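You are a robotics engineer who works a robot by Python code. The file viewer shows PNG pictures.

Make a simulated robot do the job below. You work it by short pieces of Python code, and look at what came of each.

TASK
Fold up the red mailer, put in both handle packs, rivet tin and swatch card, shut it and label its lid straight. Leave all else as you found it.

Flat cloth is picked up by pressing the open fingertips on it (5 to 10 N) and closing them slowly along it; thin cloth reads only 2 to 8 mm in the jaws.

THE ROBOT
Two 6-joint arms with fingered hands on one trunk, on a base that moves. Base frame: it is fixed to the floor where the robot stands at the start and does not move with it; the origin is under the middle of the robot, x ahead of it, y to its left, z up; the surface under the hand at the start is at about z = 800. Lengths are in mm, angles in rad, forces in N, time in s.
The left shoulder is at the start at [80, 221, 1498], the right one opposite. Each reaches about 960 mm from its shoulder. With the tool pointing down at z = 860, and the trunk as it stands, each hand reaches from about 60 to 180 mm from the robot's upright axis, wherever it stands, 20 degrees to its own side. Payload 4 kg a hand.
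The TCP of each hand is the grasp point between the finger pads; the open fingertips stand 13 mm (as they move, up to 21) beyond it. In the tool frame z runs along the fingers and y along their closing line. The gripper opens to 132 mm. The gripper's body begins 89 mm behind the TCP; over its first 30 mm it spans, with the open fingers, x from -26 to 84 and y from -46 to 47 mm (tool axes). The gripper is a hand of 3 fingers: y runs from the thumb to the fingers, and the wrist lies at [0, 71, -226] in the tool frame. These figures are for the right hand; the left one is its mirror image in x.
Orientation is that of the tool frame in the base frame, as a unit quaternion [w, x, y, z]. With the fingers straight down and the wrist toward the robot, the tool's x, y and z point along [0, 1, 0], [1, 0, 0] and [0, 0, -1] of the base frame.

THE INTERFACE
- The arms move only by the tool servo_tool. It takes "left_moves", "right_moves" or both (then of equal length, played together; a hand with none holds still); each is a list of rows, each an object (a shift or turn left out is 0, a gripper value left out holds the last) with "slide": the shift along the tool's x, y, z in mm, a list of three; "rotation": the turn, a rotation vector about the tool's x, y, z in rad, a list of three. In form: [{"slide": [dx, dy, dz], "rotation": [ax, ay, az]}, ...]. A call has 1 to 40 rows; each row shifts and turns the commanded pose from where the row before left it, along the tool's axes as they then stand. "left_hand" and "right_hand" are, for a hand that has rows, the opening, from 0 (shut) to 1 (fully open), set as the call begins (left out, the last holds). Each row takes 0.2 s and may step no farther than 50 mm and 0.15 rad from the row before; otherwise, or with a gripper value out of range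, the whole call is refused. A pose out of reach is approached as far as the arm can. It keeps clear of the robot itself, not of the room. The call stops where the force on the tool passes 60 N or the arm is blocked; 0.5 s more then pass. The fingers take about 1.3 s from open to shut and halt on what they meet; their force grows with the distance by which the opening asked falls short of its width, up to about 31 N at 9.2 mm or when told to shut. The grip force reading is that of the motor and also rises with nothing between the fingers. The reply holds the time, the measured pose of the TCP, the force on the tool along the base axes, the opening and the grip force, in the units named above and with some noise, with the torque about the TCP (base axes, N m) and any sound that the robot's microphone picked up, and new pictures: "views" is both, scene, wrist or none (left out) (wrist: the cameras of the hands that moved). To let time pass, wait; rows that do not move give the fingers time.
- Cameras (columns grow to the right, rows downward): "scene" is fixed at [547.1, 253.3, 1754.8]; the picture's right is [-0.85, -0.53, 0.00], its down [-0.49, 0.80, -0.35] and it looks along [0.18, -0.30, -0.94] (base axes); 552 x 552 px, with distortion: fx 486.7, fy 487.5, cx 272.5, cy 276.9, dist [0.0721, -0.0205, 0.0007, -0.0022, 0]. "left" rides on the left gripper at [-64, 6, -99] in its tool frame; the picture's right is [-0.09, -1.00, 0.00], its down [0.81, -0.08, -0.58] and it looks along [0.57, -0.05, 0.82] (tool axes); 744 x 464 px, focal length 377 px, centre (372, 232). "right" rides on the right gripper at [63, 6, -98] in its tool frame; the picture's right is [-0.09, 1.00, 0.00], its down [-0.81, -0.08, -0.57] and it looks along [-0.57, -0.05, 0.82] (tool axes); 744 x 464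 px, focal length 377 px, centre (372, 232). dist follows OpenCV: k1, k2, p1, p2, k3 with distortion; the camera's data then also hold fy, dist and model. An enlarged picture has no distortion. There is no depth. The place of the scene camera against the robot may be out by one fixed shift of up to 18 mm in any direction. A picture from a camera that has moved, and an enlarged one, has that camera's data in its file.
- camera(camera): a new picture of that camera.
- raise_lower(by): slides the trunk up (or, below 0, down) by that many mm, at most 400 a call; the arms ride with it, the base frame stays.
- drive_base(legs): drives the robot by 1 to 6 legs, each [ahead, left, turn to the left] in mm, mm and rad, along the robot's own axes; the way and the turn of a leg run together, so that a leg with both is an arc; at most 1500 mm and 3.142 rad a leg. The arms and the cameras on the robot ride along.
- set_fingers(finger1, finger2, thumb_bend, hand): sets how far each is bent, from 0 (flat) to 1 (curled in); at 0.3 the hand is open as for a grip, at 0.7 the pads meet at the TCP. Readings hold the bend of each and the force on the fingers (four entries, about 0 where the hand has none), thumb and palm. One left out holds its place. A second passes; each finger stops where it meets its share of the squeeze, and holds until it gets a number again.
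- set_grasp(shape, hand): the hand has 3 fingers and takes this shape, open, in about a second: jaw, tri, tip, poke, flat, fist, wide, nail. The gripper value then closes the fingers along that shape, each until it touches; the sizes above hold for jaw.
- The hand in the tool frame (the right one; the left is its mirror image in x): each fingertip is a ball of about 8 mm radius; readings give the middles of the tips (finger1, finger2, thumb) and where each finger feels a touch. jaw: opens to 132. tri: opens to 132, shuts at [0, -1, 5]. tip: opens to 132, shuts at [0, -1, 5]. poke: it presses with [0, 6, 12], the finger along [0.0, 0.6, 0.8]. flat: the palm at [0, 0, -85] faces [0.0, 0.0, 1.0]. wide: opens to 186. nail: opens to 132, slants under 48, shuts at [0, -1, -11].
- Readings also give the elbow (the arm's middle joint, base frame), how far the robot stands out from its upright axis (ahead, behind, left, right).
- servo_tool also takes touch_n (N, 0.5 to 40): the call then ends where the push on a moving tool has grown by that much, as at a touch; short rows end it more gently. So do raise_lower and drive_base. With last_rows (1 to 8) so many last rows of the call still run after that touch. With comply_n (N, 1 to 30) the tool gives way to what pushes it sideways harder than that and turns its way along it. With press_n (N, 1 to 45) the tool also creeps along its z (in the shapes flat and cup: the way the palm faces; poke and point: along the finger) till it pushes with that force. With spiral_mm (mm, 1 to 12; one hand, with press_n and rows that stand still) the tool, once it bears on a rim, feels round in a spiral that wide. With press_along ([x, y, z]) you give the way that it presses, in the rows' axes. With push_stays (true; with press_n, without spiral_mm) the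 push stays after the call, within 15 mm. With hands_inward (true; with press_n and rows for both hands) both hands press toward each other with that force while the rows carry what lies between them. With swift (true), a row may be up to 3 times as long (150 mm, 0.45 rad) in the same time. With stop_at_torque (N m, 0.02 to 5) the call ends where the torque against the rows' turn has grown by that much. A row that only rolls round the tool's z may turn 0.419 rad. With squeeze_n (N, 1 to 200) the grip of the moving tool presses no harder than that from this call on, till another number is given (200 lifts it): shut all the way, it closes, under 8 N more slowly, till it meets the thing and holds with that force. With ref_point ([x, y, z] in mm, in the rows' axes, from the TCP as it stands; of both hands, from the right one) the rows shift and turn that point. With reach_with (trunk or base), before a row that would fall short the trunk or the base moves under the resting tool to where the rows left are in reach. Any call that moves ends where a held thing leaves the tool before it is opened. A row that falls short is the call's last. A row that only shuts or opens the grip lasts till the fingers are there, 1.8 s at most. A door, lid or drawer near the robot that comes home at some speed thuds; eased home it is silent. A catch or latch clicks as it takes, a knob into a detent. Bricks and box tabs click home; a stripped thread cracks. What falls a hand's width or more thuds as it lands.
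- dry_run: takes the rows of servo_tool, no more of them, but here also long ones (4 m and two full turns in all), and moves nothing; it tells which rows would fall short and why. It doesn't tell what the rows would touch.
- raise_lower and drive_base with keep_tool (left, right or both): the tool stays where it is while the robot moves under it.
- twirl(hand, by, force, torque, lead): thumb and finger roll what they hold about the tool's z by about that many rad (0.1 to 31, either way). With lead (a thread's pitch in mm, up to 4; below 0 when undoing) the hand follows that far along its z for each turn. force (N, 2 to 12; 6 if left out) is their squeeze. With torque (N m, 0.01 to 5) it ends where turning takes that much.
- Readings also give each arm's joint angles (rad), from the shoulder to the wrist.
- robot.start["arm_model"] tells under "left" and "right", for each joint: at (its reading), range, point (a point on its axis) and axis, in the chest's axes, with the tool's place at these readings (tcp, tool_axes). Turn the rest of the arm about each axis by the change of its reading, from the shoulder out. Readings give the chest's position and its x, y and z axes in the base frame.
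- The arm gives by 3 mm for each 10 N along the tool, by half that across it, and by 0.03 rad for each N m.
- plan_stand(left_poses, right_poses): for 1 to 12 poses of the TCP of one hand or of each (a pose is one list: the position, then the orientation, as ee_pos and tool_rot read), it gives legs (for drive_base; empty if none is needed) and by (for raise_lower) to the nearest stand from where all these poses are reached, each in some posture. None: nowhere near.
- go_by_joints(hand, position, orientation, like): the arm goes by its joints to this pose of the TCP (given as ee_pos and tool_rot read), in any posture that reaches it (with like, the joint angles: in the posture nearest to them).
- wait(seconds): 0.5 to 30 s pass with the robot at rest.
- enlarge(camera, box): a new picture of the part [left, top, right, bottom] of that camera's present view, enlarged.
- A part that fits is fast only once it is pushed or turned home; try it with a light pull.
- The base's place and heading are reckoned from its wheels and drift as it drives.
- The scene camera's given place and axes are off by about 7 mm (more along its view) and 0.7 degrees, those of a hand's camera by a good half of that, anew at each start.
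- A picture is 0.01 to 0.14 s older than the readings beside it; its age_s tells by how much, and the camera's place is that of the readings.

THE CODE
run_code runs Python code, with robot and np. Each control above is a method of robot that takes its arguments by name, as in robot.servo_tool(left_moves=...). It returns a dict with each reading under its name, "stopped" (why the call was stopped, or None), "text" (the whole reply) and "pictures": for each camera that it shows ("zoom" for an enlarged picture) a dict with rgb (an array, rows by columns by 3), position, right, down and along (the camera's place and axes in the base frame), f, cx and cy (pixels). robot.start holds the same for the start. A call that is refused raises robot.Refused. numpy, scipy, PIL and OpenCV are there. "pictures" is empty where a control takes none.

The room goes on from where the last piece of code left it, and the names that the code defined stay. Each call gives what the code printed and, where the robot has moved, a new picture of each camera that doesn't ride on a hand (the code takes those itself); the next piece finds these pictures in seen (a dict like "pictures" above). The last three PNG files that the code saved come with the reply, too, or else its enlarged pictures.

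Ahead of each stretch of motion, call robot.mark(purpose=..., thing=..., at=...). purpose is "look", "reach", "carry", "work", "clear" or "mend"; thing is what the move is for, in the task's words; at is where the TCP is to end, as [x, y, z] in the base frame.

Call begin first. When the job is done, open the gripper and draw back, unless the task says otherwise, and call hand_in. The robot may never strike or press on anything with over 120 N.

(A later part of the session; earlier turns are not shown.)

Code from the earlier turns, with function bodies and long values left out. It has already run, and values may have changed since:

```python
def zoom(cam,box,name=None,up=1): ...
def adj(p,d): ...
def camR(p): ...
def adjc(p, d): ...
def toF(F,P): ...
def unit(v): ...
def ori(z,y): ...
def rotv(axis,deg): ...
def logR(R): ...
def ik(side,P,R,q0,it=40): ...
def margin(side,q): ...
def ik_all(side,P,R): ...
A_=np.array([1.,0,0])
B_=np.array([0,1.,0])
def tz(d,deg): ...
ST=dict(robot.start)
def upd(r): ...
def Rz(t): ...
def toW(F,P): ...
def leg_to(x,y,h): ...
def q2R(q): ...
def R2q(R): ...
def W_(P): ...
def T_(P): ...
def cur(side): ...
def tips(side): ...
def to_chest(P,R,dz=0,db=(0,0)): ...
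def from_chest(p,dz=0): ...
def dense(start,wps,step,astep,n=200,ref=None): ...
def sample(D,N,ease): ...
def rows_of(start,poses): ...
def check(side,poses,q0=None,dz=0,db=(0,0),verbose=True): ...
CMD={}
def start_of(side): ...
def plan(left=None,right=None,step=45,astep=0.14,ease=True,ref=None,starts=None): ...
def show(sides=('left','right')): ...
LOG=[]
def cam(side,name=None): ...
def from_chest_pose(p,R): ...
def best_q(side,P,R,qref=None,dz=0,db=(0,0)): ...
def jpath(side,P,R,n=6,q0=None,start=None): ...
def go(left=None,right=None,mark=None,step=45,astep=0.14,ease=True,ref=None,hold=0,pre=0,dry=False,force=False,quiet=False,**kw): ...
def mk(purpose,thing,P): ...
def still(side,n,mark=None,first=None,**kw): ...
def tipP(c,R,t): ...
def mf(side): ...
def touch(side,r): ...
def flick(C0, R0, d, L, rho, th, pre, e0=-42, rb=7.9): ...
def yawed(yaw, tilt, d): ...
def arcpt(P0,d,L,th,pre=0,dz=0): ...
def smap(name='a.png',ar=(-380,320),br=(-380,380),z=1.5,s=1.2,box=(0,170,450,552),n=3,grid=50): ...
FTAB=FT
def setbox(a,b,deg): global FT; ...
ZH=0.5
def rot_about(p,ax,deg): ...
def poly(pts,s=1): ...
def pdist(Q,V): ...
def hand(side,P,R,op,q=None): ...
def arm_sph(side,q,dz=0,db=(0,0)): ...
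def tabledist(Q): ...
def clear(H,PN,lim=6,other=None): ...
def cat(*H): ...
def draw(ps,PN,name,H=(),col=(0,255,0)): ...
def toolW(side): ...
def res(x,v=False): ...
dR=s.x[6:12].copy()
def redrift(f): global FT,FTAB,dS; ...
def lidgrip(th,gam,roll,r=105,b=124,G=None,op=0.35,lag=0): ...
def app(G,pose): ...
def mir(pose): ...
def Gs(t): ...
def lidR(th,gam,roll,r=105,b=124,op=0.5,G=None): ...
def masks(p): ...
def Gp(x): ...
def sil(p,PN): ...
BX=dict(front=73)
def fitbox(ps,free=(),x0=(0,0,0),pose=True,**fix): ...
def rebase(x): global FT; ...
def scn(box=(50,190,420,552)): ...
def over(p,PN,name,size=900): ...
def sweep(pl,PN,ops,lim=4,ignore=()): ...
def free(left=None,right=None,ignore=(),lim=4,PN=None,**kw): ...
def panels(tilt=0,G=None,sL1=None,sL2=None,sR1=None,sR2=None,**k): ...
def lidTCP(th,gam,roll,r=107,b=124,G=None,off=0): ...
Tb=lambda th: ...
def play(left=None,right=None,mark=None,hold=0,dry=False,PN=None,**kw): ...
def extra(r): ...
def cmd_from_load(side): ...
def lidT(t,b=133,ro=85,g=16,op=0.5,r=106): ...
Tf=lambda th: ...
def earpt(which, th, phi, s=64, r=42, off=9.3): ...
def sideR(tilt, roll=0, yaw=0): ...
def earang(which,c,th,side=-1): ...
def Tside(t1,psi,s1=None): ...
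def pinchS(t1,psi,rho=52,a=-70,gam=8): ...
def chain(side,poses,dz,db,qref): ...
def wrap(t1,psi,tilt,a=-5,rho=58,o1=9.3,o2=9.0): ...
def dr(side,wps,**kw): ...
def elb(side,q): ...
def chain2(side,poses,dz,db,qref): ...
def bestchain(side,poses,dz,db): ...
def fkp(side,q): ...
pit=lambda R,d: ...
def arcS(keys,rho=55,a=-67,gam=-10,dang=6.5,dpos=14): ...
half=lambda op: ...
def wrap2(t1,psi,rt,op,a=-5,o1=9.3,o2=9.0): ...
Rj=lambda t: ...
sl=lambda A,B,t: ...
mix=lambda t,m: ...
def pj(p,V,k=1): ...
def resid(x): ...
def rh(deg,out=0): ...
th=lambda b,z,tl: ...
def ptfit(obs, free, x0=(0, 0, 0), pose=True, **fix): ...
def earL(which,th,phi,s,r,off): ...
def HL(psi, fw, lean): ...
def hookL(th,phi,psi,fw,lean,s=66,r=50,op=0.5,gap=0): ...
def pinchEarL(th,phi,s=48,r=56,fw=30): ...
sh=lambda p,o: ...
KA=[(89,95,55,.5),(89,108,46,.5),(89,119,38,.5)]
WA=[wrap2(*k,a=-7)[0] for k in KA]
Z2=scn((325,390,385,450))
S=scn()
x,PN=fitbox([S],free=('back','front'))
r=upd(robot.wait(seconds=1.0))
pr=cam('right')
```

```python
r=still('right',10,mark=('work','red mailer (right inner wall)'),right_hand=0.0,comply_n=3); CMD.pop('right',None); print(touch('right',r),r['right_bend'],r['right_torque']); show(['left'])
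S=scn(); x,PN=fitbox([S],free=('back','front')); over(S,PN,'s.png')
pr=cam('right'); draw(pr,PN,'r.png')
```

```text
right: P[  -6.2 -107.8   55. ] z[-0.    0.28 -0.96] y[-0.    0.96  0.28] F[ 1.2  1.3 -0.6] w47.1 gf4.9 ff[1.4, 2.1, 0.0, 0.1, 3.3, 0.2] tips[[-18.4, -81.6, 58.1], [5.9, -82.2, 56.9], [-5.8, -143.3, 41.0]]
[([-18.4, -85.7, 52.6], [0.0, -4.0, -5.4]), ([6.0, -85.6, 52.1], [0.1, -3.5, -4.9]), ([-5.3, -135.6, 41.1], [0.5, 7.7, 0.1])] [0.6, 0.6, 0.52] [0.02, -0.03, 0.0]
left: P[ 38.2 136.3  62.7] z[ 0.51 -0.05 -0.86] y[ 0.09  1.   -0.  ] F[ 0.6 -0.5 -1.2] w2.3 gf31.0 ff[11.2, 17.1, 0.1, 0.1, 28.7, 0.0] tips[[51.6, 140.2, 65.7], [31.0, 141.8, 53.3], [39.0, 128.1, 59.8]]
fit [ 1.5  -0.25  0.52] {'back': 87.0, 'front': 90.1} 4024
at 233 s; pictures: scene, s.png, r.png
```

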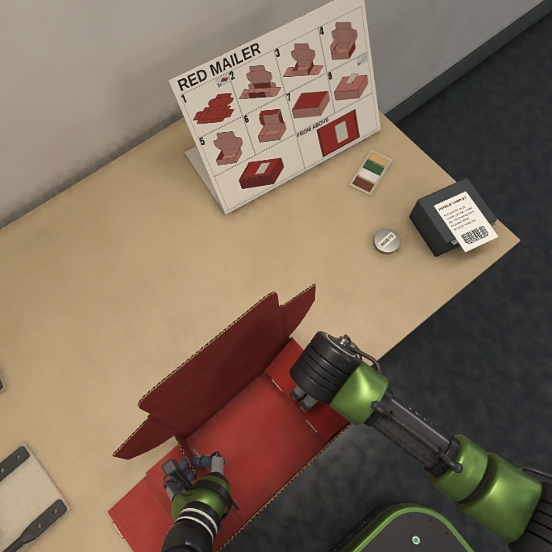

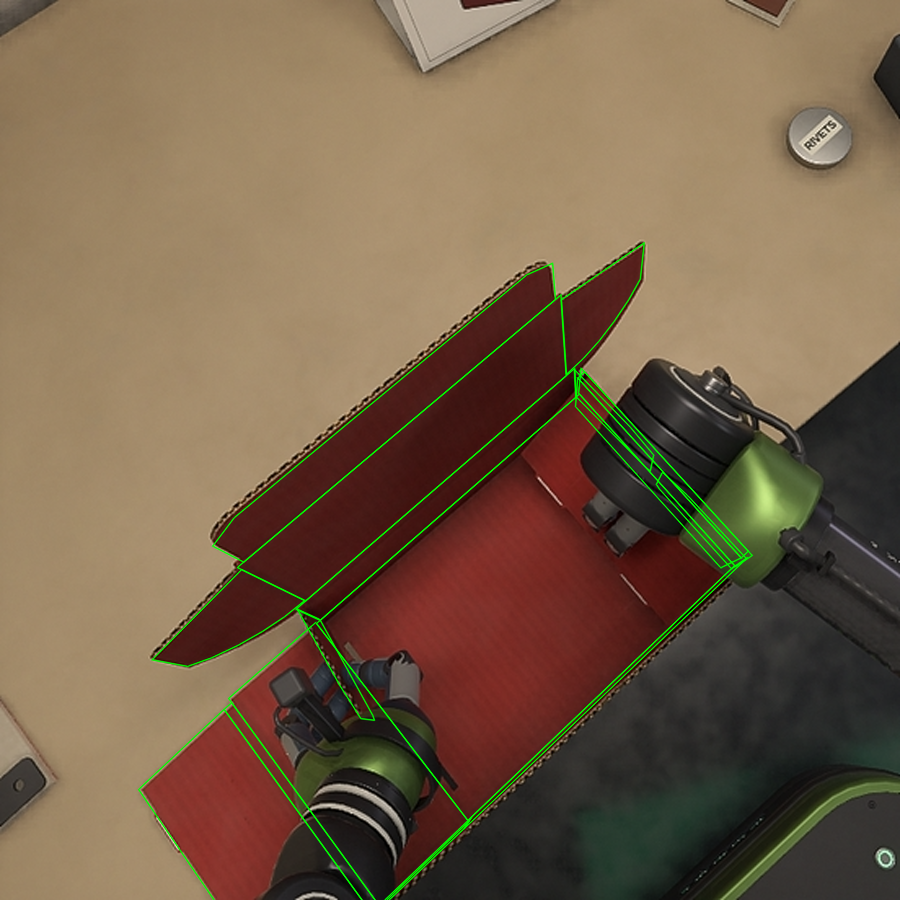

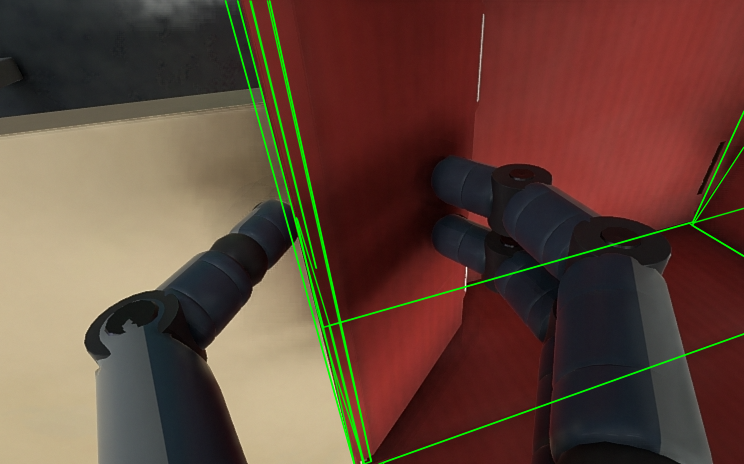

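```python
P0,R0=cur('right'); tt=R0.T@(tips('right')[2]-P0)
tgt=tipP((-6,-145.5,30),yawed(90,7,B_),tt); print(tgt[0].round(1))
r=go(right=[tgt],step=2.2,astep=0.02,ease=False,hold=2,right_hand=0.0,comply_n=3,mark=('work','red mailer (right inner wall)')); print(touch('right',r),r['right_bend'],r['right_torque']); show(['left'])
S=scn(); x,PN=fitbox([S],free=('back','front')); over(S,PN,'s.png')
pr=cam('right'); draw(pr,PN,'r.png')
```

```text
[  -6.3 -108.2   38.1]
  right err [-0.2 -1.5  0.9] [-0.5  0.2 -0. ]
right: P[  -6.5 -109.7   39. ] z[-0.    0.11 -0.99] y[0.   0.99 0.11] F[-0.3 -2.4  2.2] w25.4 gf19.1 ff[6.1, 6.3, 0.0, 0.0, 14.9, 0.0] tips[[-19.1, -97.3, 37.0], [5.2, -98.3, 36.2], [-6.2, -134.3, 33.7]]
[([-18.6, -103.2, 35.3], [0.5, -5.8, -1.7]), ([4.1, -102.9, 34.4], [-1.1, -4.6, -1.8]), ([-5.5, -128.6, 33.7], [0.7, 5.7, 0.0])] [0.69, 0.69, 0.59] [-0.05, -0.01, -0.02]
left: P[ 38.3 136.8  62.7] z[ 0.51 -0.05 -0.86] y[ 0.09  1.   -0.  ] F[-0.3  2.1  0.5] w2.2 gf30.9 ff[15.2, 15.4, 0.1, 0.0, 28.7, 0.0] tips[[51.7, 140.8, 65.8], [30.9, 141.5, 53.5], [39.2, 128.7, 59.8]]
fit [1.  7.5 0.3] {'back': 87.0, 'front': 90.1} 4510
at 236 s; pictures: scene, s.png, r.png
```

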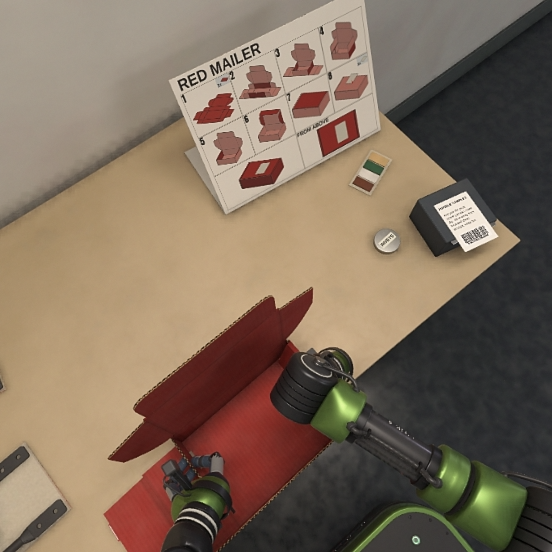

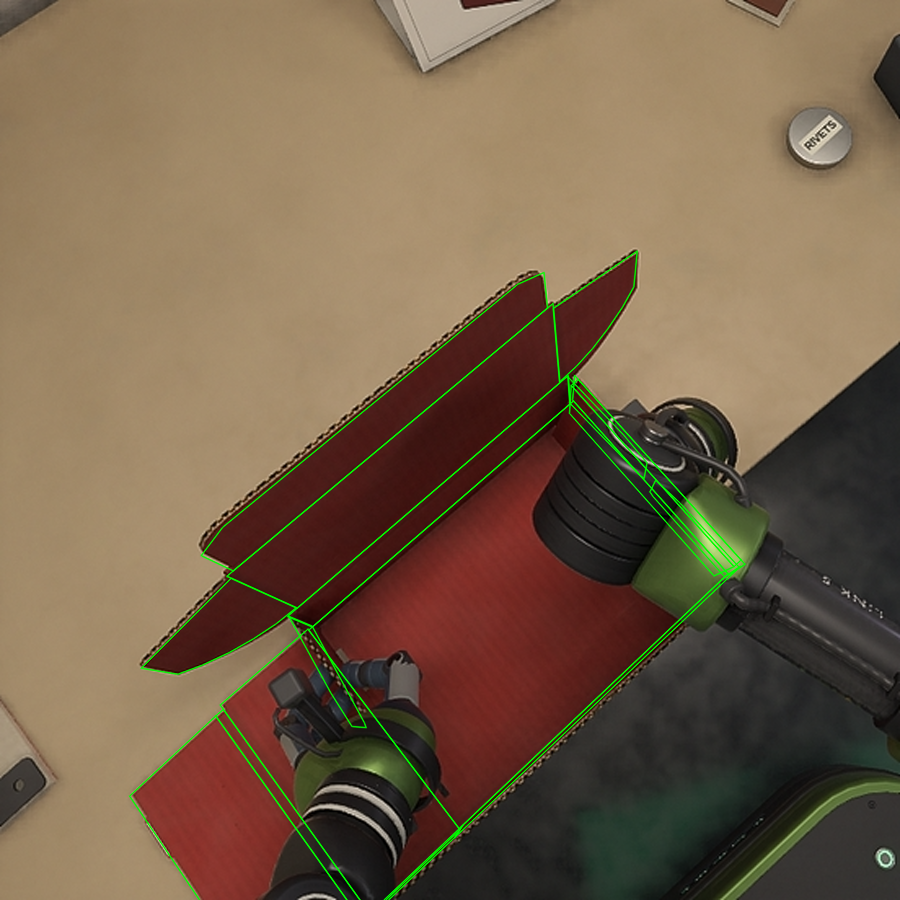

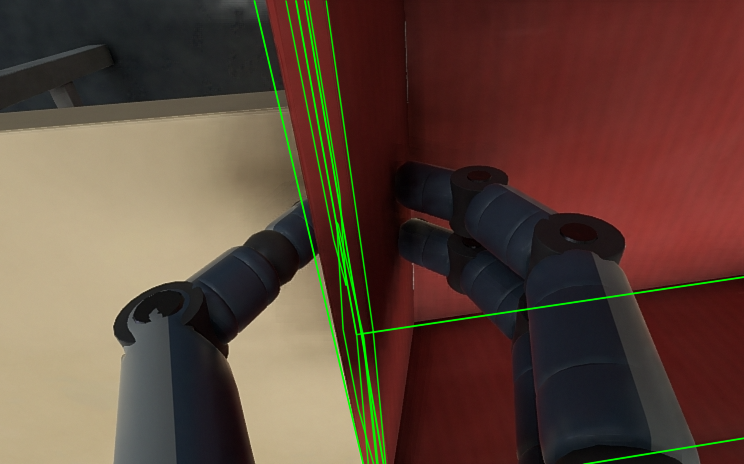

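```python
CMD.pop('right',None); P0,R0=cur('right')
r=go(right=[(P0+np.array([0,-9,-1.]),R0)],step=1.5,ease=False,hold=3,right_hand=0.0,mark=('work','red mailer (right inner wall)')); print(touch('right',r),r['right_bend'],r['right_torque']); show(['left'])
S=scn(); x,PN=fitbox([S],free=('back','front')); over(S,PN,'s.png')
pr=cam('right'); draw(pr,PN,'r.png')
```

```text
right err [0.7 1.7 0.7] [ 0.5 -0.1  0.1]
right: P[  -5.8 -117.1   38.7] z[-0.    0.12 -0.99] y[-0.    0.99  0.12] F[-0.1  2.2  4.2] w23.8 gf31.0 ff[14.0, 13.7, 0.0, 0.0, 24.0, 0.0] tips[[-18.4, -104.7, 36.8], [5.9, -105.5, 36.0], [-5.5, -138.9, 34.1]]
[([-18.0, -110.3, 33.7], [0.4, -5.7, -3.1]), ([6.0, -110.7, 34.5], [0.1, -5.2, -1.5]), ([-5.9, -133.2, 33.9], [-0.3, 5.7, -0.2])] [0.69, 0.69, 0.59] [0.06, -0.02, 0.01]
left: P[ 37.8 136.5  62.7] z[ 0.51 -0.05 -0.86] y[ 0.09  1.   -0.  ] F[-0.2 -0.6 -1.8] w2.6 gf31.0 ff[11.3, 17.5, 0.1, 0.0, 30.0, 0.0] tips[[51.2, 140.3, 65.7], [30.4, 141.2, 53.5], [38.6, 128.3, 59.8]]
fit [1.5 1.  0.6] {'back': 87.0, 'front': 89.4} 4481
at 238 s; pictures: scene, s.png, r.png
```

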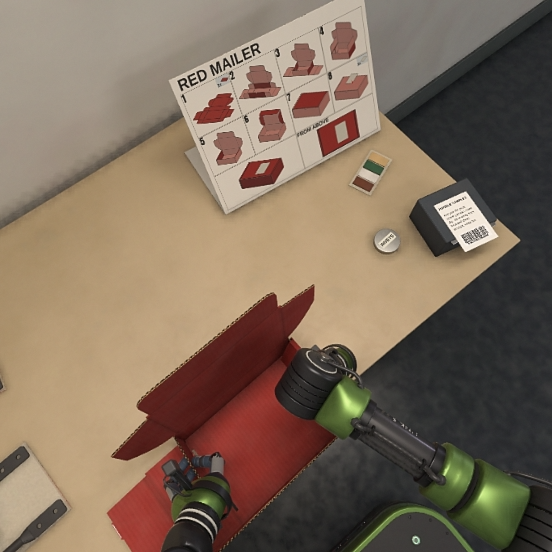

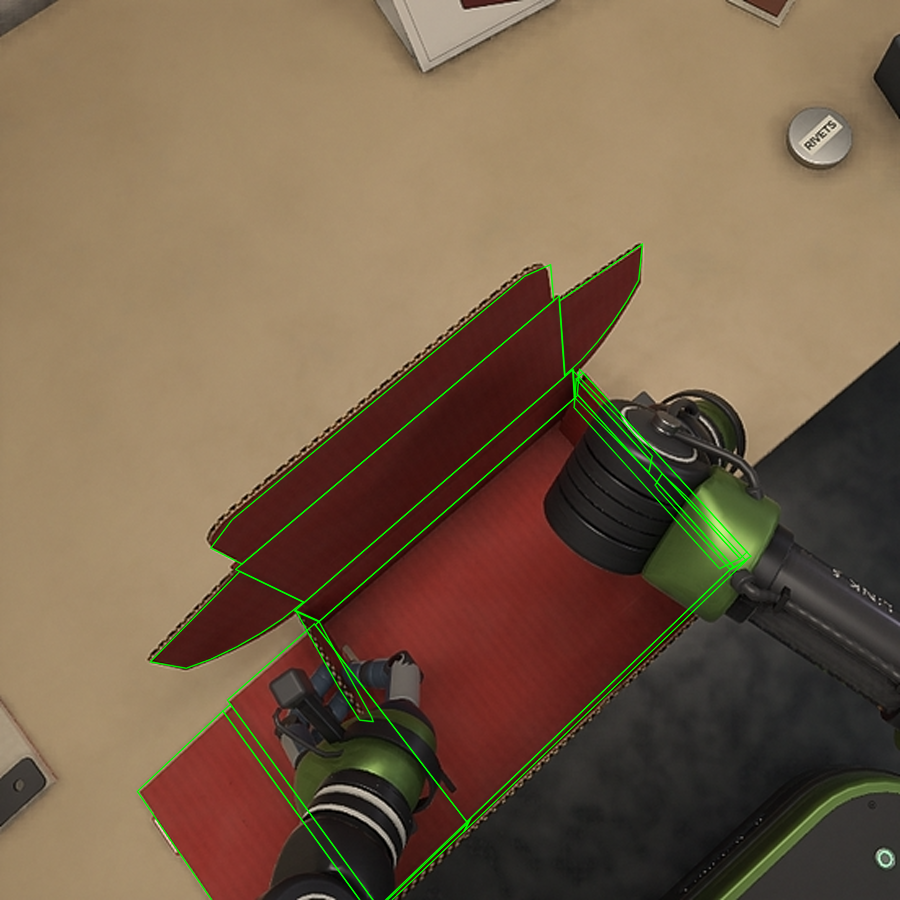

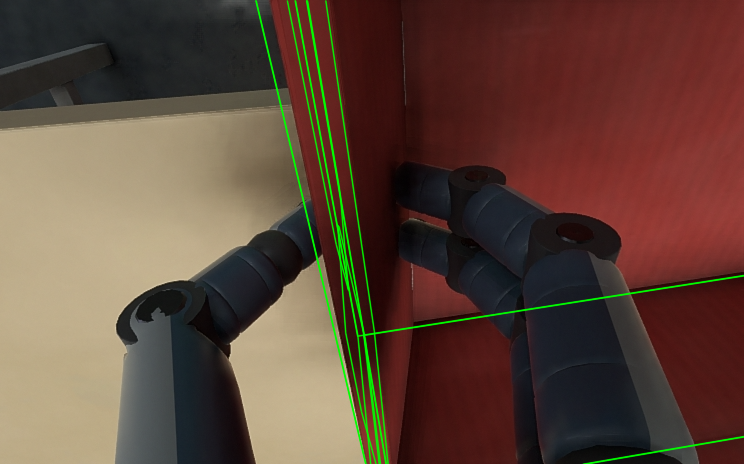

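```python
p=adjc(zoom('right',[330,0,470,110]),dR); over(p,{},'z.png')
Z=scn((255,315,315,375)); over(Z,{},'z2.png')
p=adjc(zoom('right',[330,240,470,464]),dR); over(p,{},'z3.png',600)
```

```text
at 238 s; pictures: z.png, z2.png, z3.png
```

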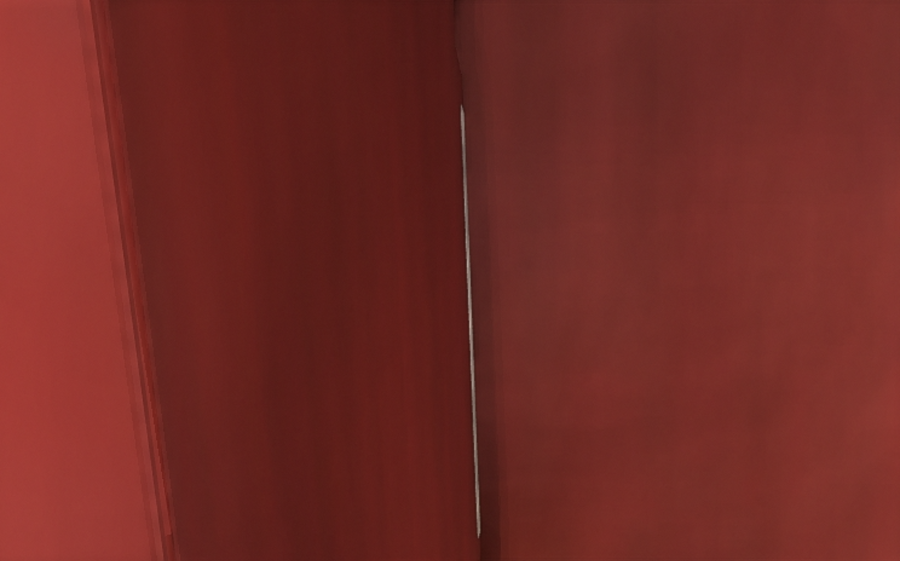

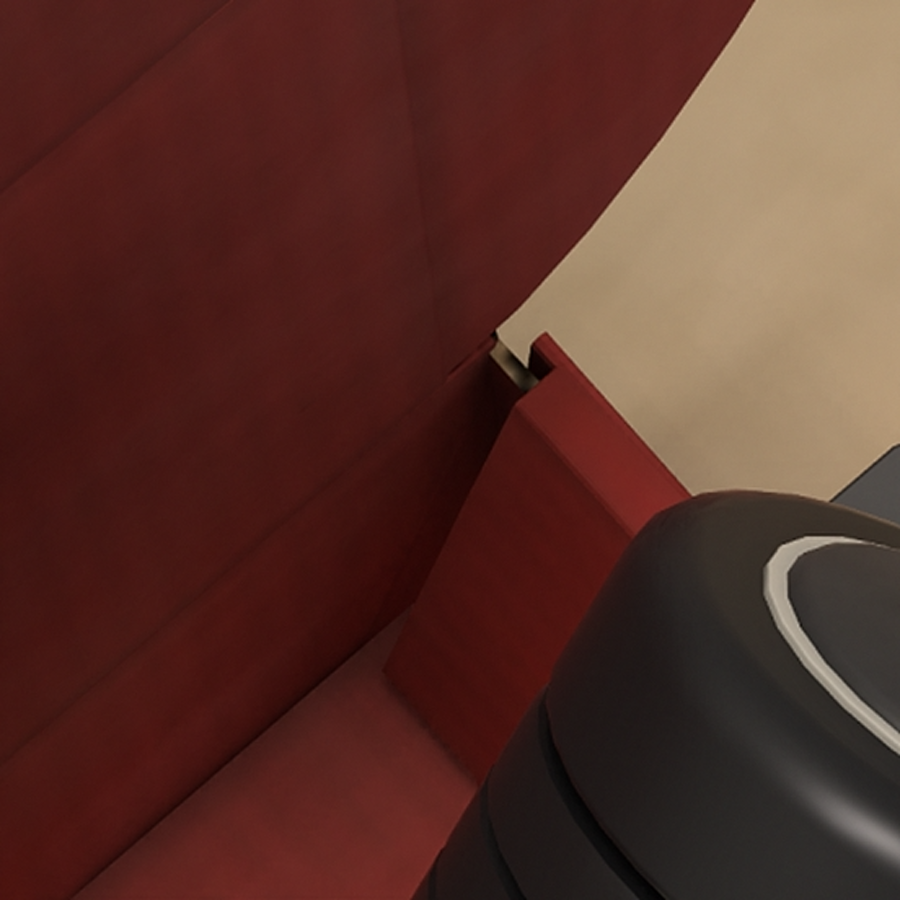

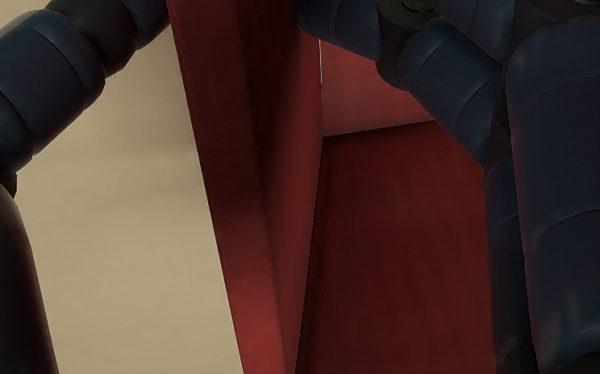

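```python
P0,R0=start_of('right'); T=tips('right'); c=(T[0]+T[1])/4+T[2]/2
G=rot_about(c,A_,12); tg=app(G,(P0,R0)); tg=(tg[0]+np.array([0,-3,0.]),tg[1]); print(c.round(1),tg[0].round(1),tg[1][:,1].round(2))
r=go(right=[tg],step=2,astep=0.03,ease=False,hold=2,right_hand=0.0,mark=('work','red mailer (right inner wall)')); print(touch('right',r),r['right_bend'],r['right_torque']); show(['left'])
S=scn(); x,PN=fitbox([S],free=('back','front')); over(S,PN,'s.png')
pr=cam('right'); draw(pr,{},'r.png')
```

```text
[  -5.9 -122.    35.3] [  -6.5 -122.4   38.6] [0.   0.95 0.32]
  right err [-0.4  0.9 -0.8] [0.1 0.1 0. ]
right: P[  -6.8 -121.5   37.8] z[-0.    0.32 -0.95] y[0.   0.95 0.32] F[-0.9 -1.  -1.2] w18.5 gf30.4 ff[10.9, 11.0, 0.1, 0.0, 23.0, 0.1] tips[[-18.7, -115.8, 37.1], [3.9, -115.8, 37.6], [-6.7, -136.4, 32.4]]
[([-18.9, -121.0, 37.1], [-0.2, -5.2, -0.0]), ([3.8, -121.7, 37.2], [-0.1, -5.8, -0.5]), ([-6.9, -130.8, 32.7], [-0.2, 5.6, 0.3])] [0.72, 0.72, 0.62] [-0.07, 0.02, 0.01]
left: P[ 38.2 136.6  63. ] z[ 0.51 -0.05 -0.86] y[ 0.09  1.   -0.  ] F[1.  0.8 1.1] w2.6 gf30.8 ff[14.1, 16.3, 0.1, 0.0, 29.4, 0.1] tips[[51.6, 140.5, 66.0], [30.8, 141.3, 53.8], [39.0, 128.5, 60.1]]
fit [3.   4.   0.45] {'back': 87.0, 'front': 87.5} 4024
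at 240 s; pictures: scene, s.png, r.png
```

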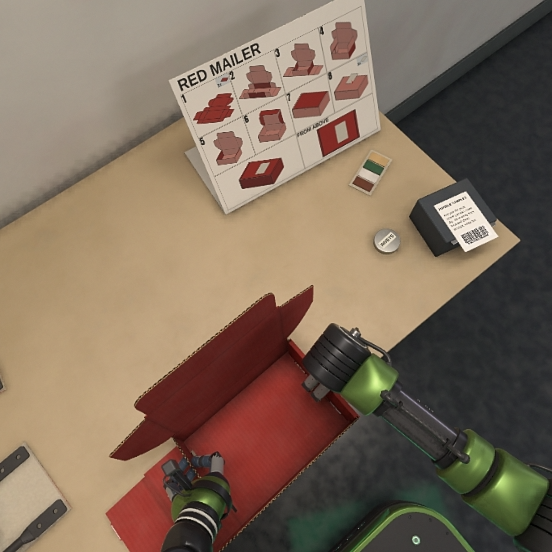

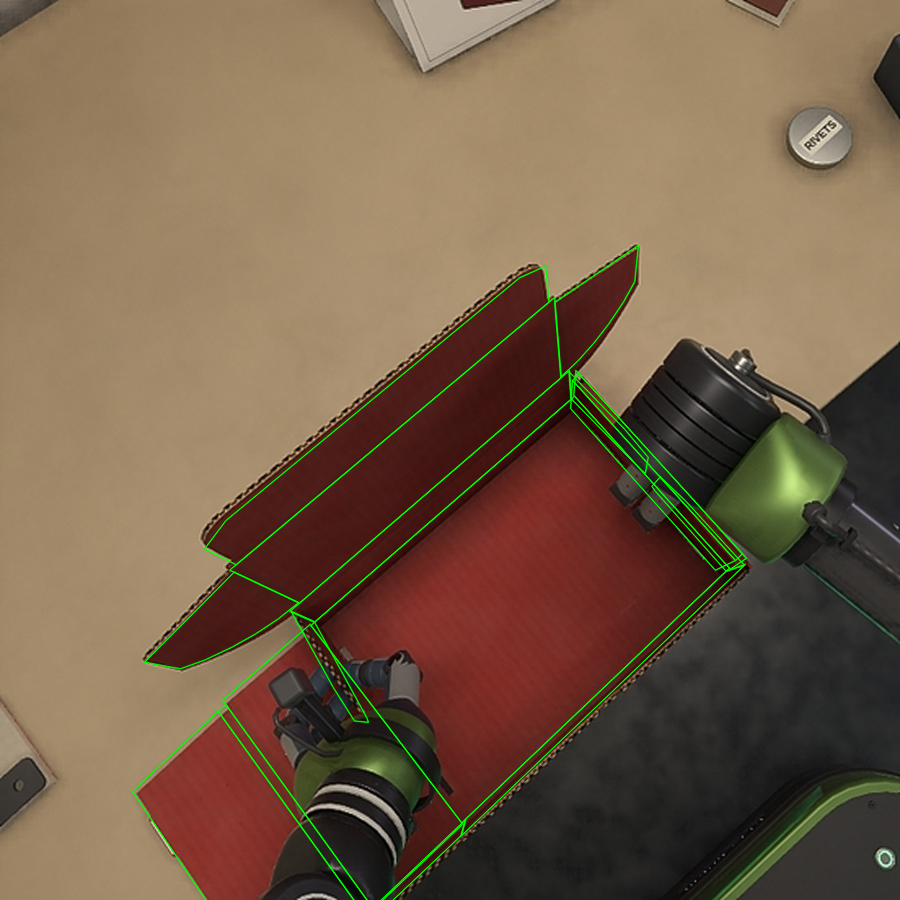

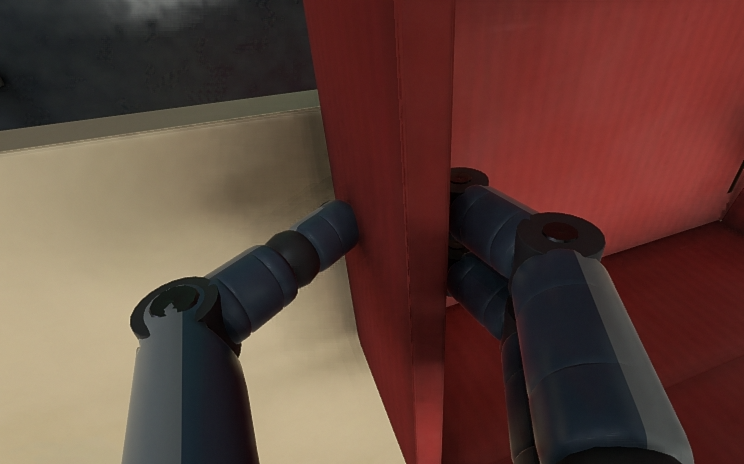

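```python
print([l for l in r['text'].split('\n') if 'sound' in l.lower() or 'click' in l.lower()], [k for k in r if 'sound' in k.lower()])
P0,R0=start_of('right'); T=tips('right'); c=(T[0]+T[1])/4+T[2]/2
G=rot_about(c,A_,-15); tg=app(G,(P0,R0)); tg=(tg[0]+np.array([0,-2,-4.]),tg[1]); print(c.round(1),tg[0].round(1),tg[1][:,1].round(2))
r=go(right=[tg],step=2,astep=0.04,ease=False,hold=1,mark=('work','red mailer (right inner wall, tabs)')); print(touch('right',r),r['right_bend'],r['right_torque']); show(['left'])
pr=cam('right'); draw(pr,{},'r.png')
Z=scn((255,315,315,375)); over(Z,{},'z2.png')
```

```text
[] []
[  -7.1 -126.1   34.9] [  -6.5 -123.5   33.5] [0.   1.   0.06]
  right err [0.2 1.9 1.8] [ 0.2 -0.2  0. ]
right: P[  -6.3 -121.6   35.3] z[ 0.    0.06 -1.  ] y[-0.    1.    0.06] F[-2.4  2.9  5.5] w17.5 gf30.5 ff[11.7, 12.4, 0.1, 0.0, 22.0, 0.0] tips[[-18.6, -117.7, 34.6], [5.8, -117.9, 33.8], [-6.4, -138.1, 33.7]]
[([-18.7, -122.2, 34.8], [-0.1, -4.5, 0.1]), ([5.5, -122.6, 34.1], [-0.3, -4.7, 0.3]), ([-6.0, -132.1, 33.6], [0.4, 6.0, -0.1])] [0.73, 0.73, 0.62] [-0.02, -0.04, 0.0]
left: P[ 37.5 139.3  61.4] z[ 0.51 -0.05 -0.86] y[ 0.09  1.   -0.  ] F[-0.3 -0.1 -0.3] w2.6 gf30.6 ff[13.0, 16.7, 0.0, 0.1, 29.8, 0.1] tips[[50.8, 143.2, 64.4], [30.1, 144.0, 52.2], [38.3, 131.2, 58.5]]
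at 242 s; pictures: scene, r.png, z2.png
```

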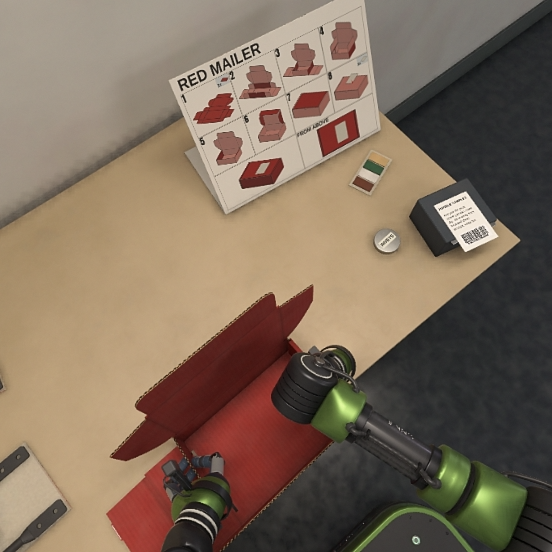

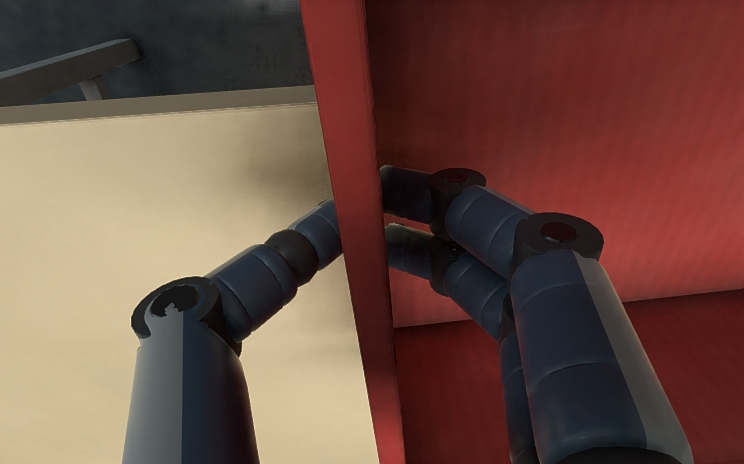

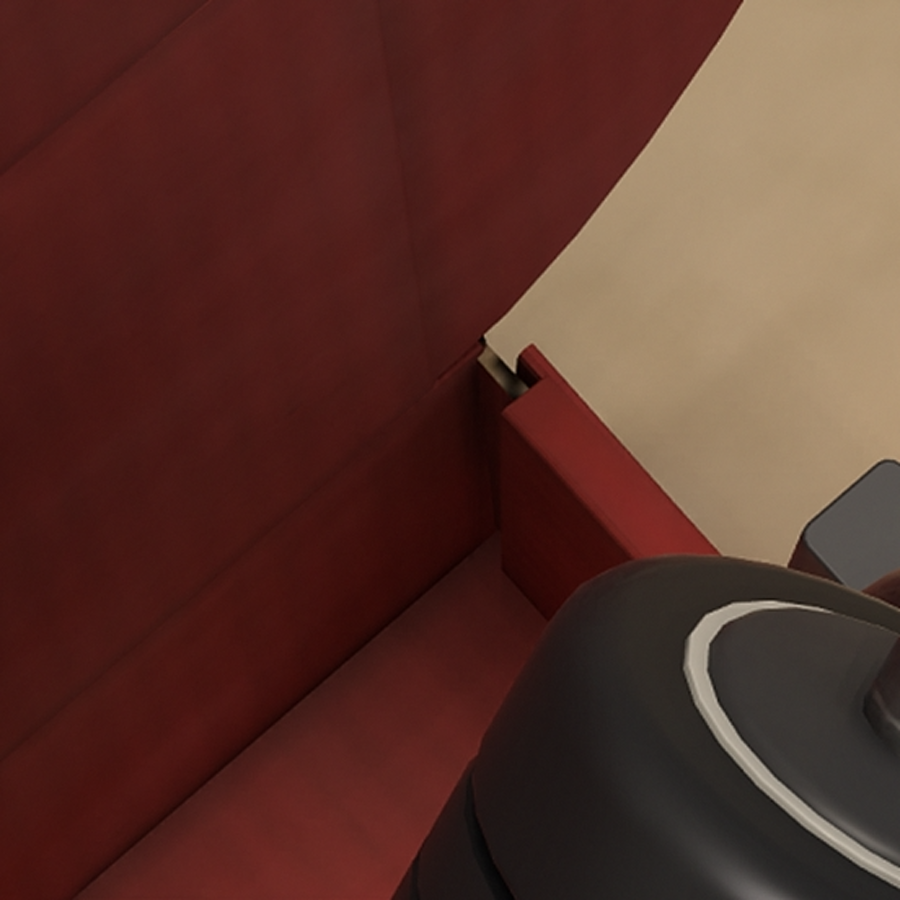

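```python
print(LOG[-1]); print([i for i,t in enumerate(LOG) if 'click' in t.lower() or 'sound' in t.lower()])
```

```text
time_s: 241.7
left_ee_pos: [683.2, 330.0, 862.2]
left_tool_rot: [0.26, 0.185, 0.946, -0.053]
left_ft_force: [-0.3, 0.0, -0.3]
left_torque: [0.09, -0.02, -0.01]
left_grip_width: 2.6
left_grip_force: 30.6
left_shape: jaw
left_bend: [0.72, 0.72, 0.68]
left_finger forces: [13.0, 16.7, 0.0, 0.1, 29.8, 0.1]
left_fingertips: [[-12.7, 5.1, 4.0], [11.4, 4.1, 3.9], [0.2, -8.0, 3.3]]
left_touch: [[-12.4, 0.9, 4.6], [10.6, -0.6, 4.0], [-0.6, -4.2, 3.5]]
left_joint angles: [0.033, 0.108, 0.0, 1.573, 0.777, -1.302, 1.225]
left_elbow: [272.5, 540.7, 1059.4]
right_ee_pos: [564.9, 93.4, 836.1]
right_tool_rot: [0.005, 0.148, 0.989, 0.032]
right_ft_force: [-1.4, 3.5, 5.5]
right_torque: [-0.02, -0.04, 0.0]
right_grip_width: 17.5
right_grip_force: 30.5
right_shape: jaw
right_bend: [0.73, 0.73, 0.62]
right_finger forces: [11.7, 12.4, 0.1, 0.0, 22.0, 0.0]
right_fingertips: [[12.3, 3.9, 0.9], [-12.1, 3.6, 1.7], [0.1, -16.6, 0.5]]
right_touch: [[12.4, -0.6, 0.5], [-11.8, -1.1, 1.1], [-0.3, -10.6, 1.0]]
right_joint angles: [-0.333, 0.414, 0.0, 1.182, -0.614, -1.758, -1.347]
right_elbow: [236.3, 149.1, 1097.4]
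right joints allow a turn about the tool's z of: [0.524, -1.571]
trunk travel left (down, up): [-679.0, 161.0]
robot x, y, heading: [51.3, 381.3, -0.338]
stands out: [641.0, 290.0, 297.0, 311.0]
chest position: [52.3, 384.4, 1425.6]
chest axes: [[0.9428, -0.3333, -0.0018], [0.3333, 0.9428, -0.0007], [0.0019, 0.0001, 1.0]]
[]
at 242 s; pictures: none, as the robot has not moved
```

```python
Rr=cur('right')[1]
r=still('right',5,mark=('work','red mailer (right inner wall, tabs)'),press_n=18,press_along=[float(v) for v in Rr.T@np.array([0,0,-1.])]); print(touch('right',r),r['right_bend'],r['right_torque']); show(['left'])
print([l for l in r['text'].split('\n') if 'click' in l.lower() or 'sound' in l.lower()])
pr=cam('right'); draw(pr,{},'r.png')
Z=scn((255,315,315,375)); over(Z,{},'z2.png')
```

```text
>> ['heard: click, click']
right: P[  -5.5 -121.    36.6] z[ 0.    0.06 -1.  ] y[-0.    1.    0.06] F[-5.4  1.  18.1] w18.3 gf31.2 ff[13.7, 14.7, 0.0, 0.0, 27.6, 0.0] tips[[-17.8, -117.1, 35.9], [6.6, -117.3, 35.2], [-6.2, -136.8, 35.9]]
[([-17.5, -122.0, 34.9], [0.3, -4.9, -1.0]), ([6.4, -122.1, 35.8], [-0.2, -4.7, 0.6]), ([-5.7, -132.3, 34.7], [0.5, 4.6, -1.2])] [0.73, 0.73, 0.62] [-0.04, 0.02, -0.02]
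left: P[ 37.2 139.3  61.5] z[ 0.51 -0.05 -0.86] y[ 0.09  1.   -0.01] F[0.7 0.7 0.5] w2.6 gf30.9 ff[13.0, 16.8, 0.1, 0.0, 29.5, 0.1] tips[[50.5, 143.2, 64.6], [29.8, 144.0, 52.3], [38.0, 131.2, 58.6]]
['heard: click, click']
at 243 s; pictures: scene, r.png, z2.png
```

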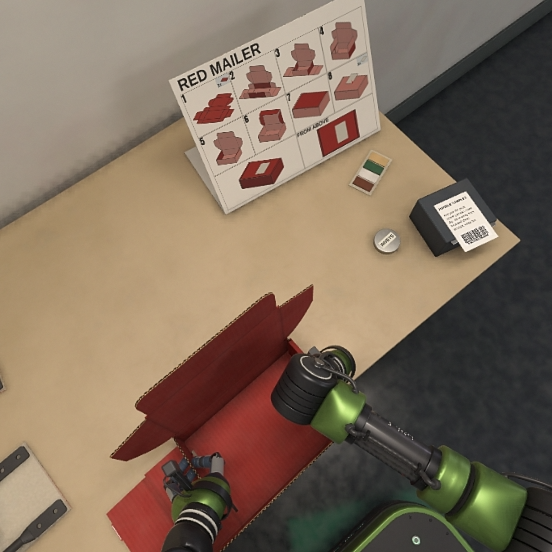

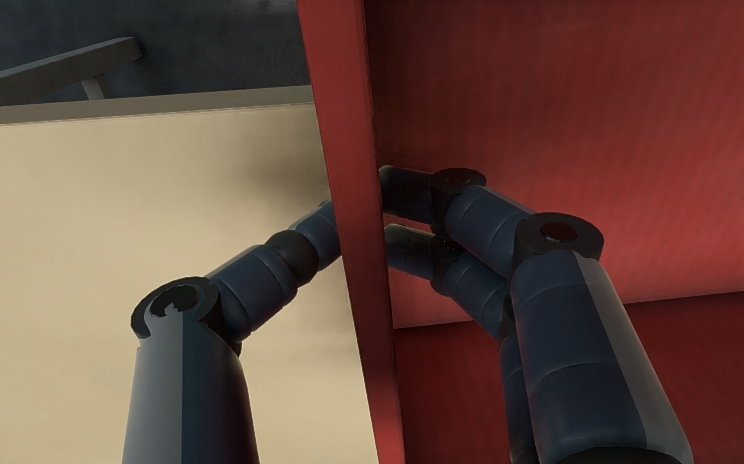

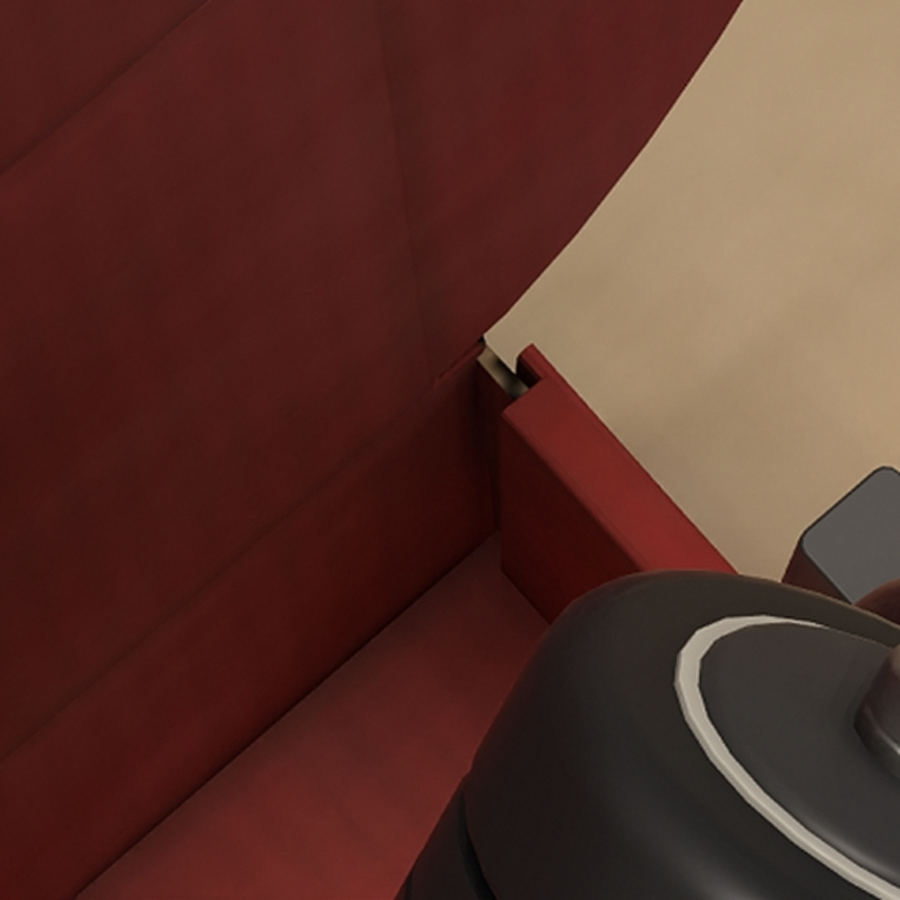

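```python
S=scn(); BX.update(sR1=90,sR2=180,eBR=90,eFR=90,front=87,back=87,eBL=84)
x,PN=fitbox([S],free=('back','front')); over(S,PN,'s.png')
print('table edge a at b=0,280:',[round(float(T_(toW(FTAB,(-228,b,0)))[0]),1) for b in(0,280)])
qr=np.array(ST['right_joint angles']); ql=np.array(ST['left_joint angles'])
for yaw in(140,160,175):
    for tl in(0,12):
        p=(np.array([22,-35,14.]),yawed(yaw,tl,B_)); print(yaw,tl,chain2('right',[cur('right'),(np.array([0,-110,115.]),yawed(110,3,B_)),p],0,(0,0),qr),clear(hand('right',*p,0.5),{k:v for k,v in PN.items() if k!='base'},25))
```

```text
fit [3.75 2.   1.35] {'back': 87.0, 'front': 87.4} 5180
table edge a at b=0,280: [-34.3, -24.4]
140 0 (0.0, 0.23, 'dq', 0.11, 'elb', 280, [243.0, -140.0, -327.0], [-0.3, 0.4, 1.1, -0.6, -1.7, -1.3], [-0.5, 0.5, 1.0, -0.7, -1.2, -1.9]) {'thM-back': 22.8, 'f1D-table': 8.0, 'f1T-table': 3.2, 'f2D-table': 8.0, 'f2T-table': 3.2, 'thD-table': 8.0, 'thT-table': 3.2}
140 12 (0.0, 0.23, 'dq', 0.11, 'elb', 280, [233.0, -157.0, -336.0], [-0.3, 0.4, 1.1, -0.6, -1.7, -1.3], [-0.4, 0.4, 1.1, -0.5, -1.2, -1.9]) {'thM-back': 22.6, 'cam-earFR': 16.5, 'cam-outerR': 16.2, 'cam-spineR': 11.3, 'cam-innerR': 11.3, 'f1D-table': 11.9, 'f1T-table': 6.9, 'f2D-table': 15.7, 'f2T-table': 10.7, 'thM-table': 22.5, 'thD-table': 2.2, 'thT-table': -2.2}
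160 0 (0.0, 0.23, 'dq', 0.11, 'elb', 273, [229.0, -149.0, -335.0], [-0.3, 0.4, 1.1, -0.6, -1.7, -1.3], [-0.5, 0.4, 1.1, -0.5, -1.0, -2.2]) {'thP-back': 18.5, 'thM-back': 13.2, 'thD-back': 16.8, 'thP-lid': 19.6, 'thM-lid': 19.8, 'f1D-table': 8.0, 'f1T-table': 3.2, 'f2D-table': 8.0, 'f2T-table': 3.2, 'thD-table': 8.0, 'thT-table': 3.2}
160 12 (0.0, 0.23, 'dq', 0.11, 'elb', 274, [218.0, -166.0, -343.0], [-0.3, 0.4, 1.1, -0.6, -1.7, -1.3], [-0.4, 0.3, 1.2, -0.3, -1.0, -2.3]) {'thP-back': 18.5, 'thM-back': 13.2, 'thD-back': 16.7, 'thP-lid': 21.2, 'thM-lid': 22.9, 'cam-earFR': 11.9, 'cam-earBR': 22.8, 'cam-outerR': 4.7, 'cam-spineR': 1.7, 'cam-innerR': 1.7, 'f1D-table': 8.7, 'f1T-table': 3.9, 'f2D-table': 13.4, 'f2T-table': 8.5, 'thD-table': 4.9, 'thT-table': 0.4}
175 0 (0.0, 0.23, 'dq', 0.11, 'elb', 271, [222.0, -156.0, -340.0], [-0.3, 0.4, 1.1, -0.6, -1.7, -1.3], [-0.4, 0.4, 1.2, -0.4, -0.9, -2.5]) {'thP-back': 15.5, 'thM-back': 9.9, 'thD-back': 13.7, 'thT-back': 23.2, 'thP-lid': 16.7, 'thM-lid': 17.1, 'cam-spineR': 22.0, 'cam-innerR': 22.0, 'f1D-table': 8.0, 'f1T-table': 3.2, 'f2D-table': 8.0, 'f2T-table': 3.2, 'thD-table': 8.0, 'thT-table': 3.2}
175 12 (0.0, 0.23, 'dq', 0.11, 'elb', 271, [210.0, -172.0, -348.0], [-0.3, 0.4, 1.1, -0.6, -1.7, -1.3], [-0.3, 0.3, 1.2, -0.1, -0.9, -2.6]) {'thP-back': 15.6, 'thM-back': 10.0, 'thD-back': 13.7, 'thT-back': 23.2, 'thP-lid': 17.5, 'thM-lid': 18.5, 'cam-earFR': 16.4, 'cam-earBR': 13.7, 'cam-outerR': 1.0, 'cam-spineR': -0.5, 'cam-innerR': -0.5, 'f1D-table': 6.3, 'f1T-table': 1.5, 'f2D-table': 11.3, 'f2T-table': 6.5, 'thD-table': 7.2, 'thT-table': 2.5}
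at 243 s; pictures: s.png
```

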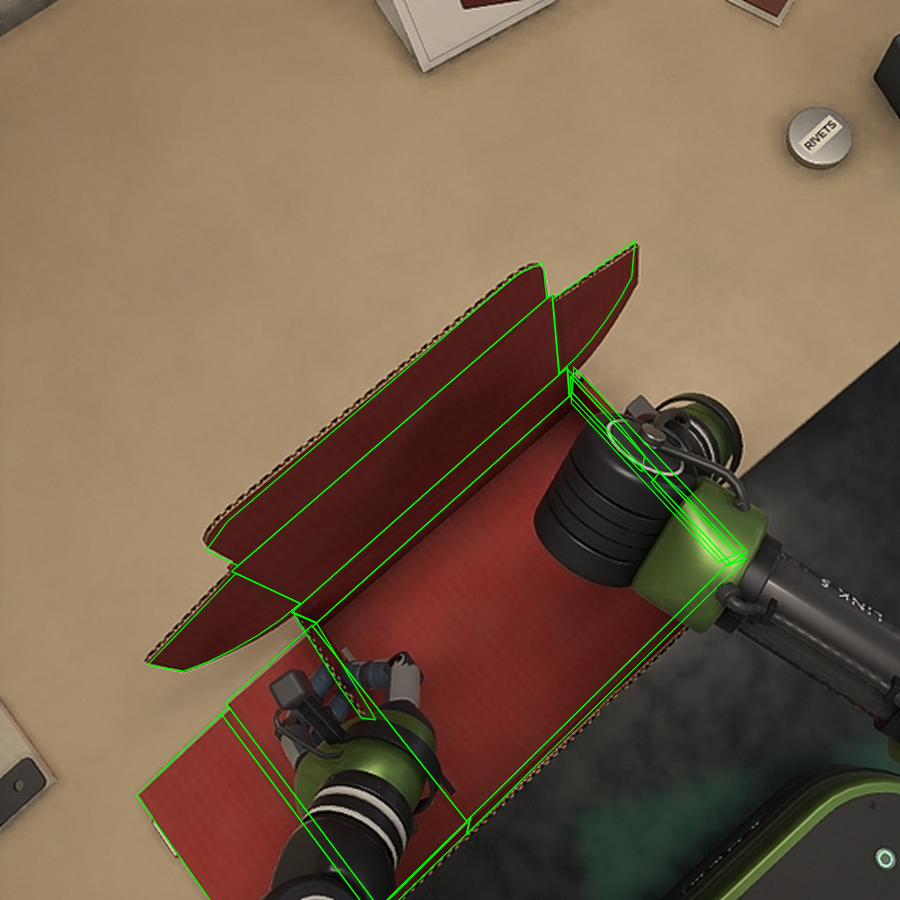

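```python
rebase((1.5,3.5,0.8)); BX.update(sL1=0,sL2=0)
THL=np.array([0,-41.4,4.3]); MB=np.array([1,-1,1.])
def RL(pitch,gam=0,roll=0):  # left hand, y about +b; z from +a pitched down, then leaning to point toward -b by gam
    z=np.array([np.cos(np.radians(pitch)),0,-np.sin(np.radians(pitch))]); R=ori(z,B_); return rotv(R[:,2],roll)@rotv(R[:,0],gam)@R
print(RL(20,20)[:,2].round(2),RL(20,20)[:,1].round(2))
RP=(np.array([17,-30,14.]),yawed(172,0,B_)); HR=hand('right',*RP,0.5)
KE=[(0,66,48,70,8,9.3),(30,64,48,72,8,11),(60,62,48,75,8,14),(90,62,48,78,6,15),(125,62,50,82,3,13),(162,62,52,86,0,9.5)]
WE=[tipP(earL('F',87,k[0],k[1],k[2],k[5]),RL(k[3],k[4]),THL) for k in KE]
for k,p in zip(KE,WE): print(k[0],p[0].round(0),clear(hand('left',*p,.5),panels(**{**BX,'eFL':k[0]}),7,other=HR))
print(chain2('left',[cur('left'),(np.array([-40,200,110.]),RL(68,5))]+WE,0,(0,0),ql))
def thS(t1,psi,a,rho,pitch,gam,roll=0,off=9.3,th=THL):
    c=(Tside(t1,psi)[1]@[a,-224-rho,ZH-off,1])[:3]*MB; return tipP(c,RL(pitch,gam,roll),th)
KS=[(0,0,-64,56,8,15),(12,0,-62,56,12,22),(30,0,-52,56,20,28),(60,0,-30,56,35,28),(91,0,-12,56,52,25),(91,30,-8,58,60,15),(91,60,-6,58,68,5),(91,90,-6,58,72,0),(91,118,-6,58,74,0)]
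WS=[thS(*k) for k in KS]
for k,p in zip(KS,WS): print(k[:2],p[0].round(0),clear(hand('left',*p,.5),panels(**{**BX,'eFL':90,'eBL':90,'sL1':k[0],'sL2':k[1]}),7,other=HR))
print(chain2('left',[WE[3]]+WS,0,(0,0),ql))
```

```text
box in table frame [-192.1   -1.2] 2.83
[ 0.88 -0.34 -0.32] [ 0.32  0.94 -0.12]
0 [-101.  239.   47.] {'thM-earFL': 6.9, 'thD-earFL': 1.5, 'thT-earFL': 0.3}
30 [-70. 234.  48.] {'thM-earFL': 3.9, 'thD-earFL': 2.2, 'thT-earFL': 2.2}
60 [-45. 216.  49.] {'thM-earFL': 1.4, 'thD-earFL': 0.7, 'thT-earFL': 5.3}
90 [-31. 188.  52.] {'thM-earFL': -2.3, 'thD-earFL': -2.1, 'thT-earFL': 6.3}
125 [-35. 148.  56.] {'thM-earFL': -3.5, 'thD-earFL': -5.0, 'thT-earFL': 4.2}
162 [-65. 116.  58.] {'thM-earFL': 0.6, 'thD-earFL': -3.7, 'thT-earFL': 0.5}
(0.0, 0.34, 'dq', 0.09, 'elb', 235, [77.0, 222.0, -377.0], [0.0, 0.1, 1.5, 0.8, -1.3, 1.2], [-0.0, 0.1, 1.7, 0.7, -1.6, 1.7])
(0, 0) [-58. 321. -10.] {'thM-innerL': -0.7, 'thD-innerL': -4.5, 'thT-innerL': 0.2}
(12, 0) [-51. 319.  19.] {'thM-innerL': -3.4, 'thD-innerL': -6.2, 'thT-innerL': 0.3}
(30, 0) [-37. 304.  60.] {'thM-innerL': -8.3, 'thD-innerL': -7.1, 'thT-innerL': 0.4}
(60, 0) [-17. 254. 112.] {'thM-innerL': -6.1, 'thD-innerL': -6.0, 'thT-innerL': 0.6}
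(91, 0) [ -4. 181. 135.] {'thM-innerL': 2.2, 'thD-innerL': 0.0, 'thT-innerL': 0.7}
(91, 30) [ -5. 151. 138.] {'thD-innerL': 2.1, 'thT-innerL': 0.7}
(91, 60) [ -6. 125. 125.] {'thD-innerL': 3.7, 'thT-innerL': 0.6}
(91, 90) [ -7. 112. 100.] {'thD-innerL': 5.1, 'thT-innerL': 0.5}
(91, 118) [ -7. 114.  70.] {'thD-innerL': 5.3, 'thT-innerL': 0.3}
(0.2, 0.19, 'dq', 0.19, 'elb', 243, [86.0, 228.0, -376.0], [0.2, 0.1, 1.6, 0.8, -1.6, 1.4], [-0.0, 0.1, 1.6, 0.7, -1.4, 1.6])
at 243 s; pictures: none, as the robot has not moved
```

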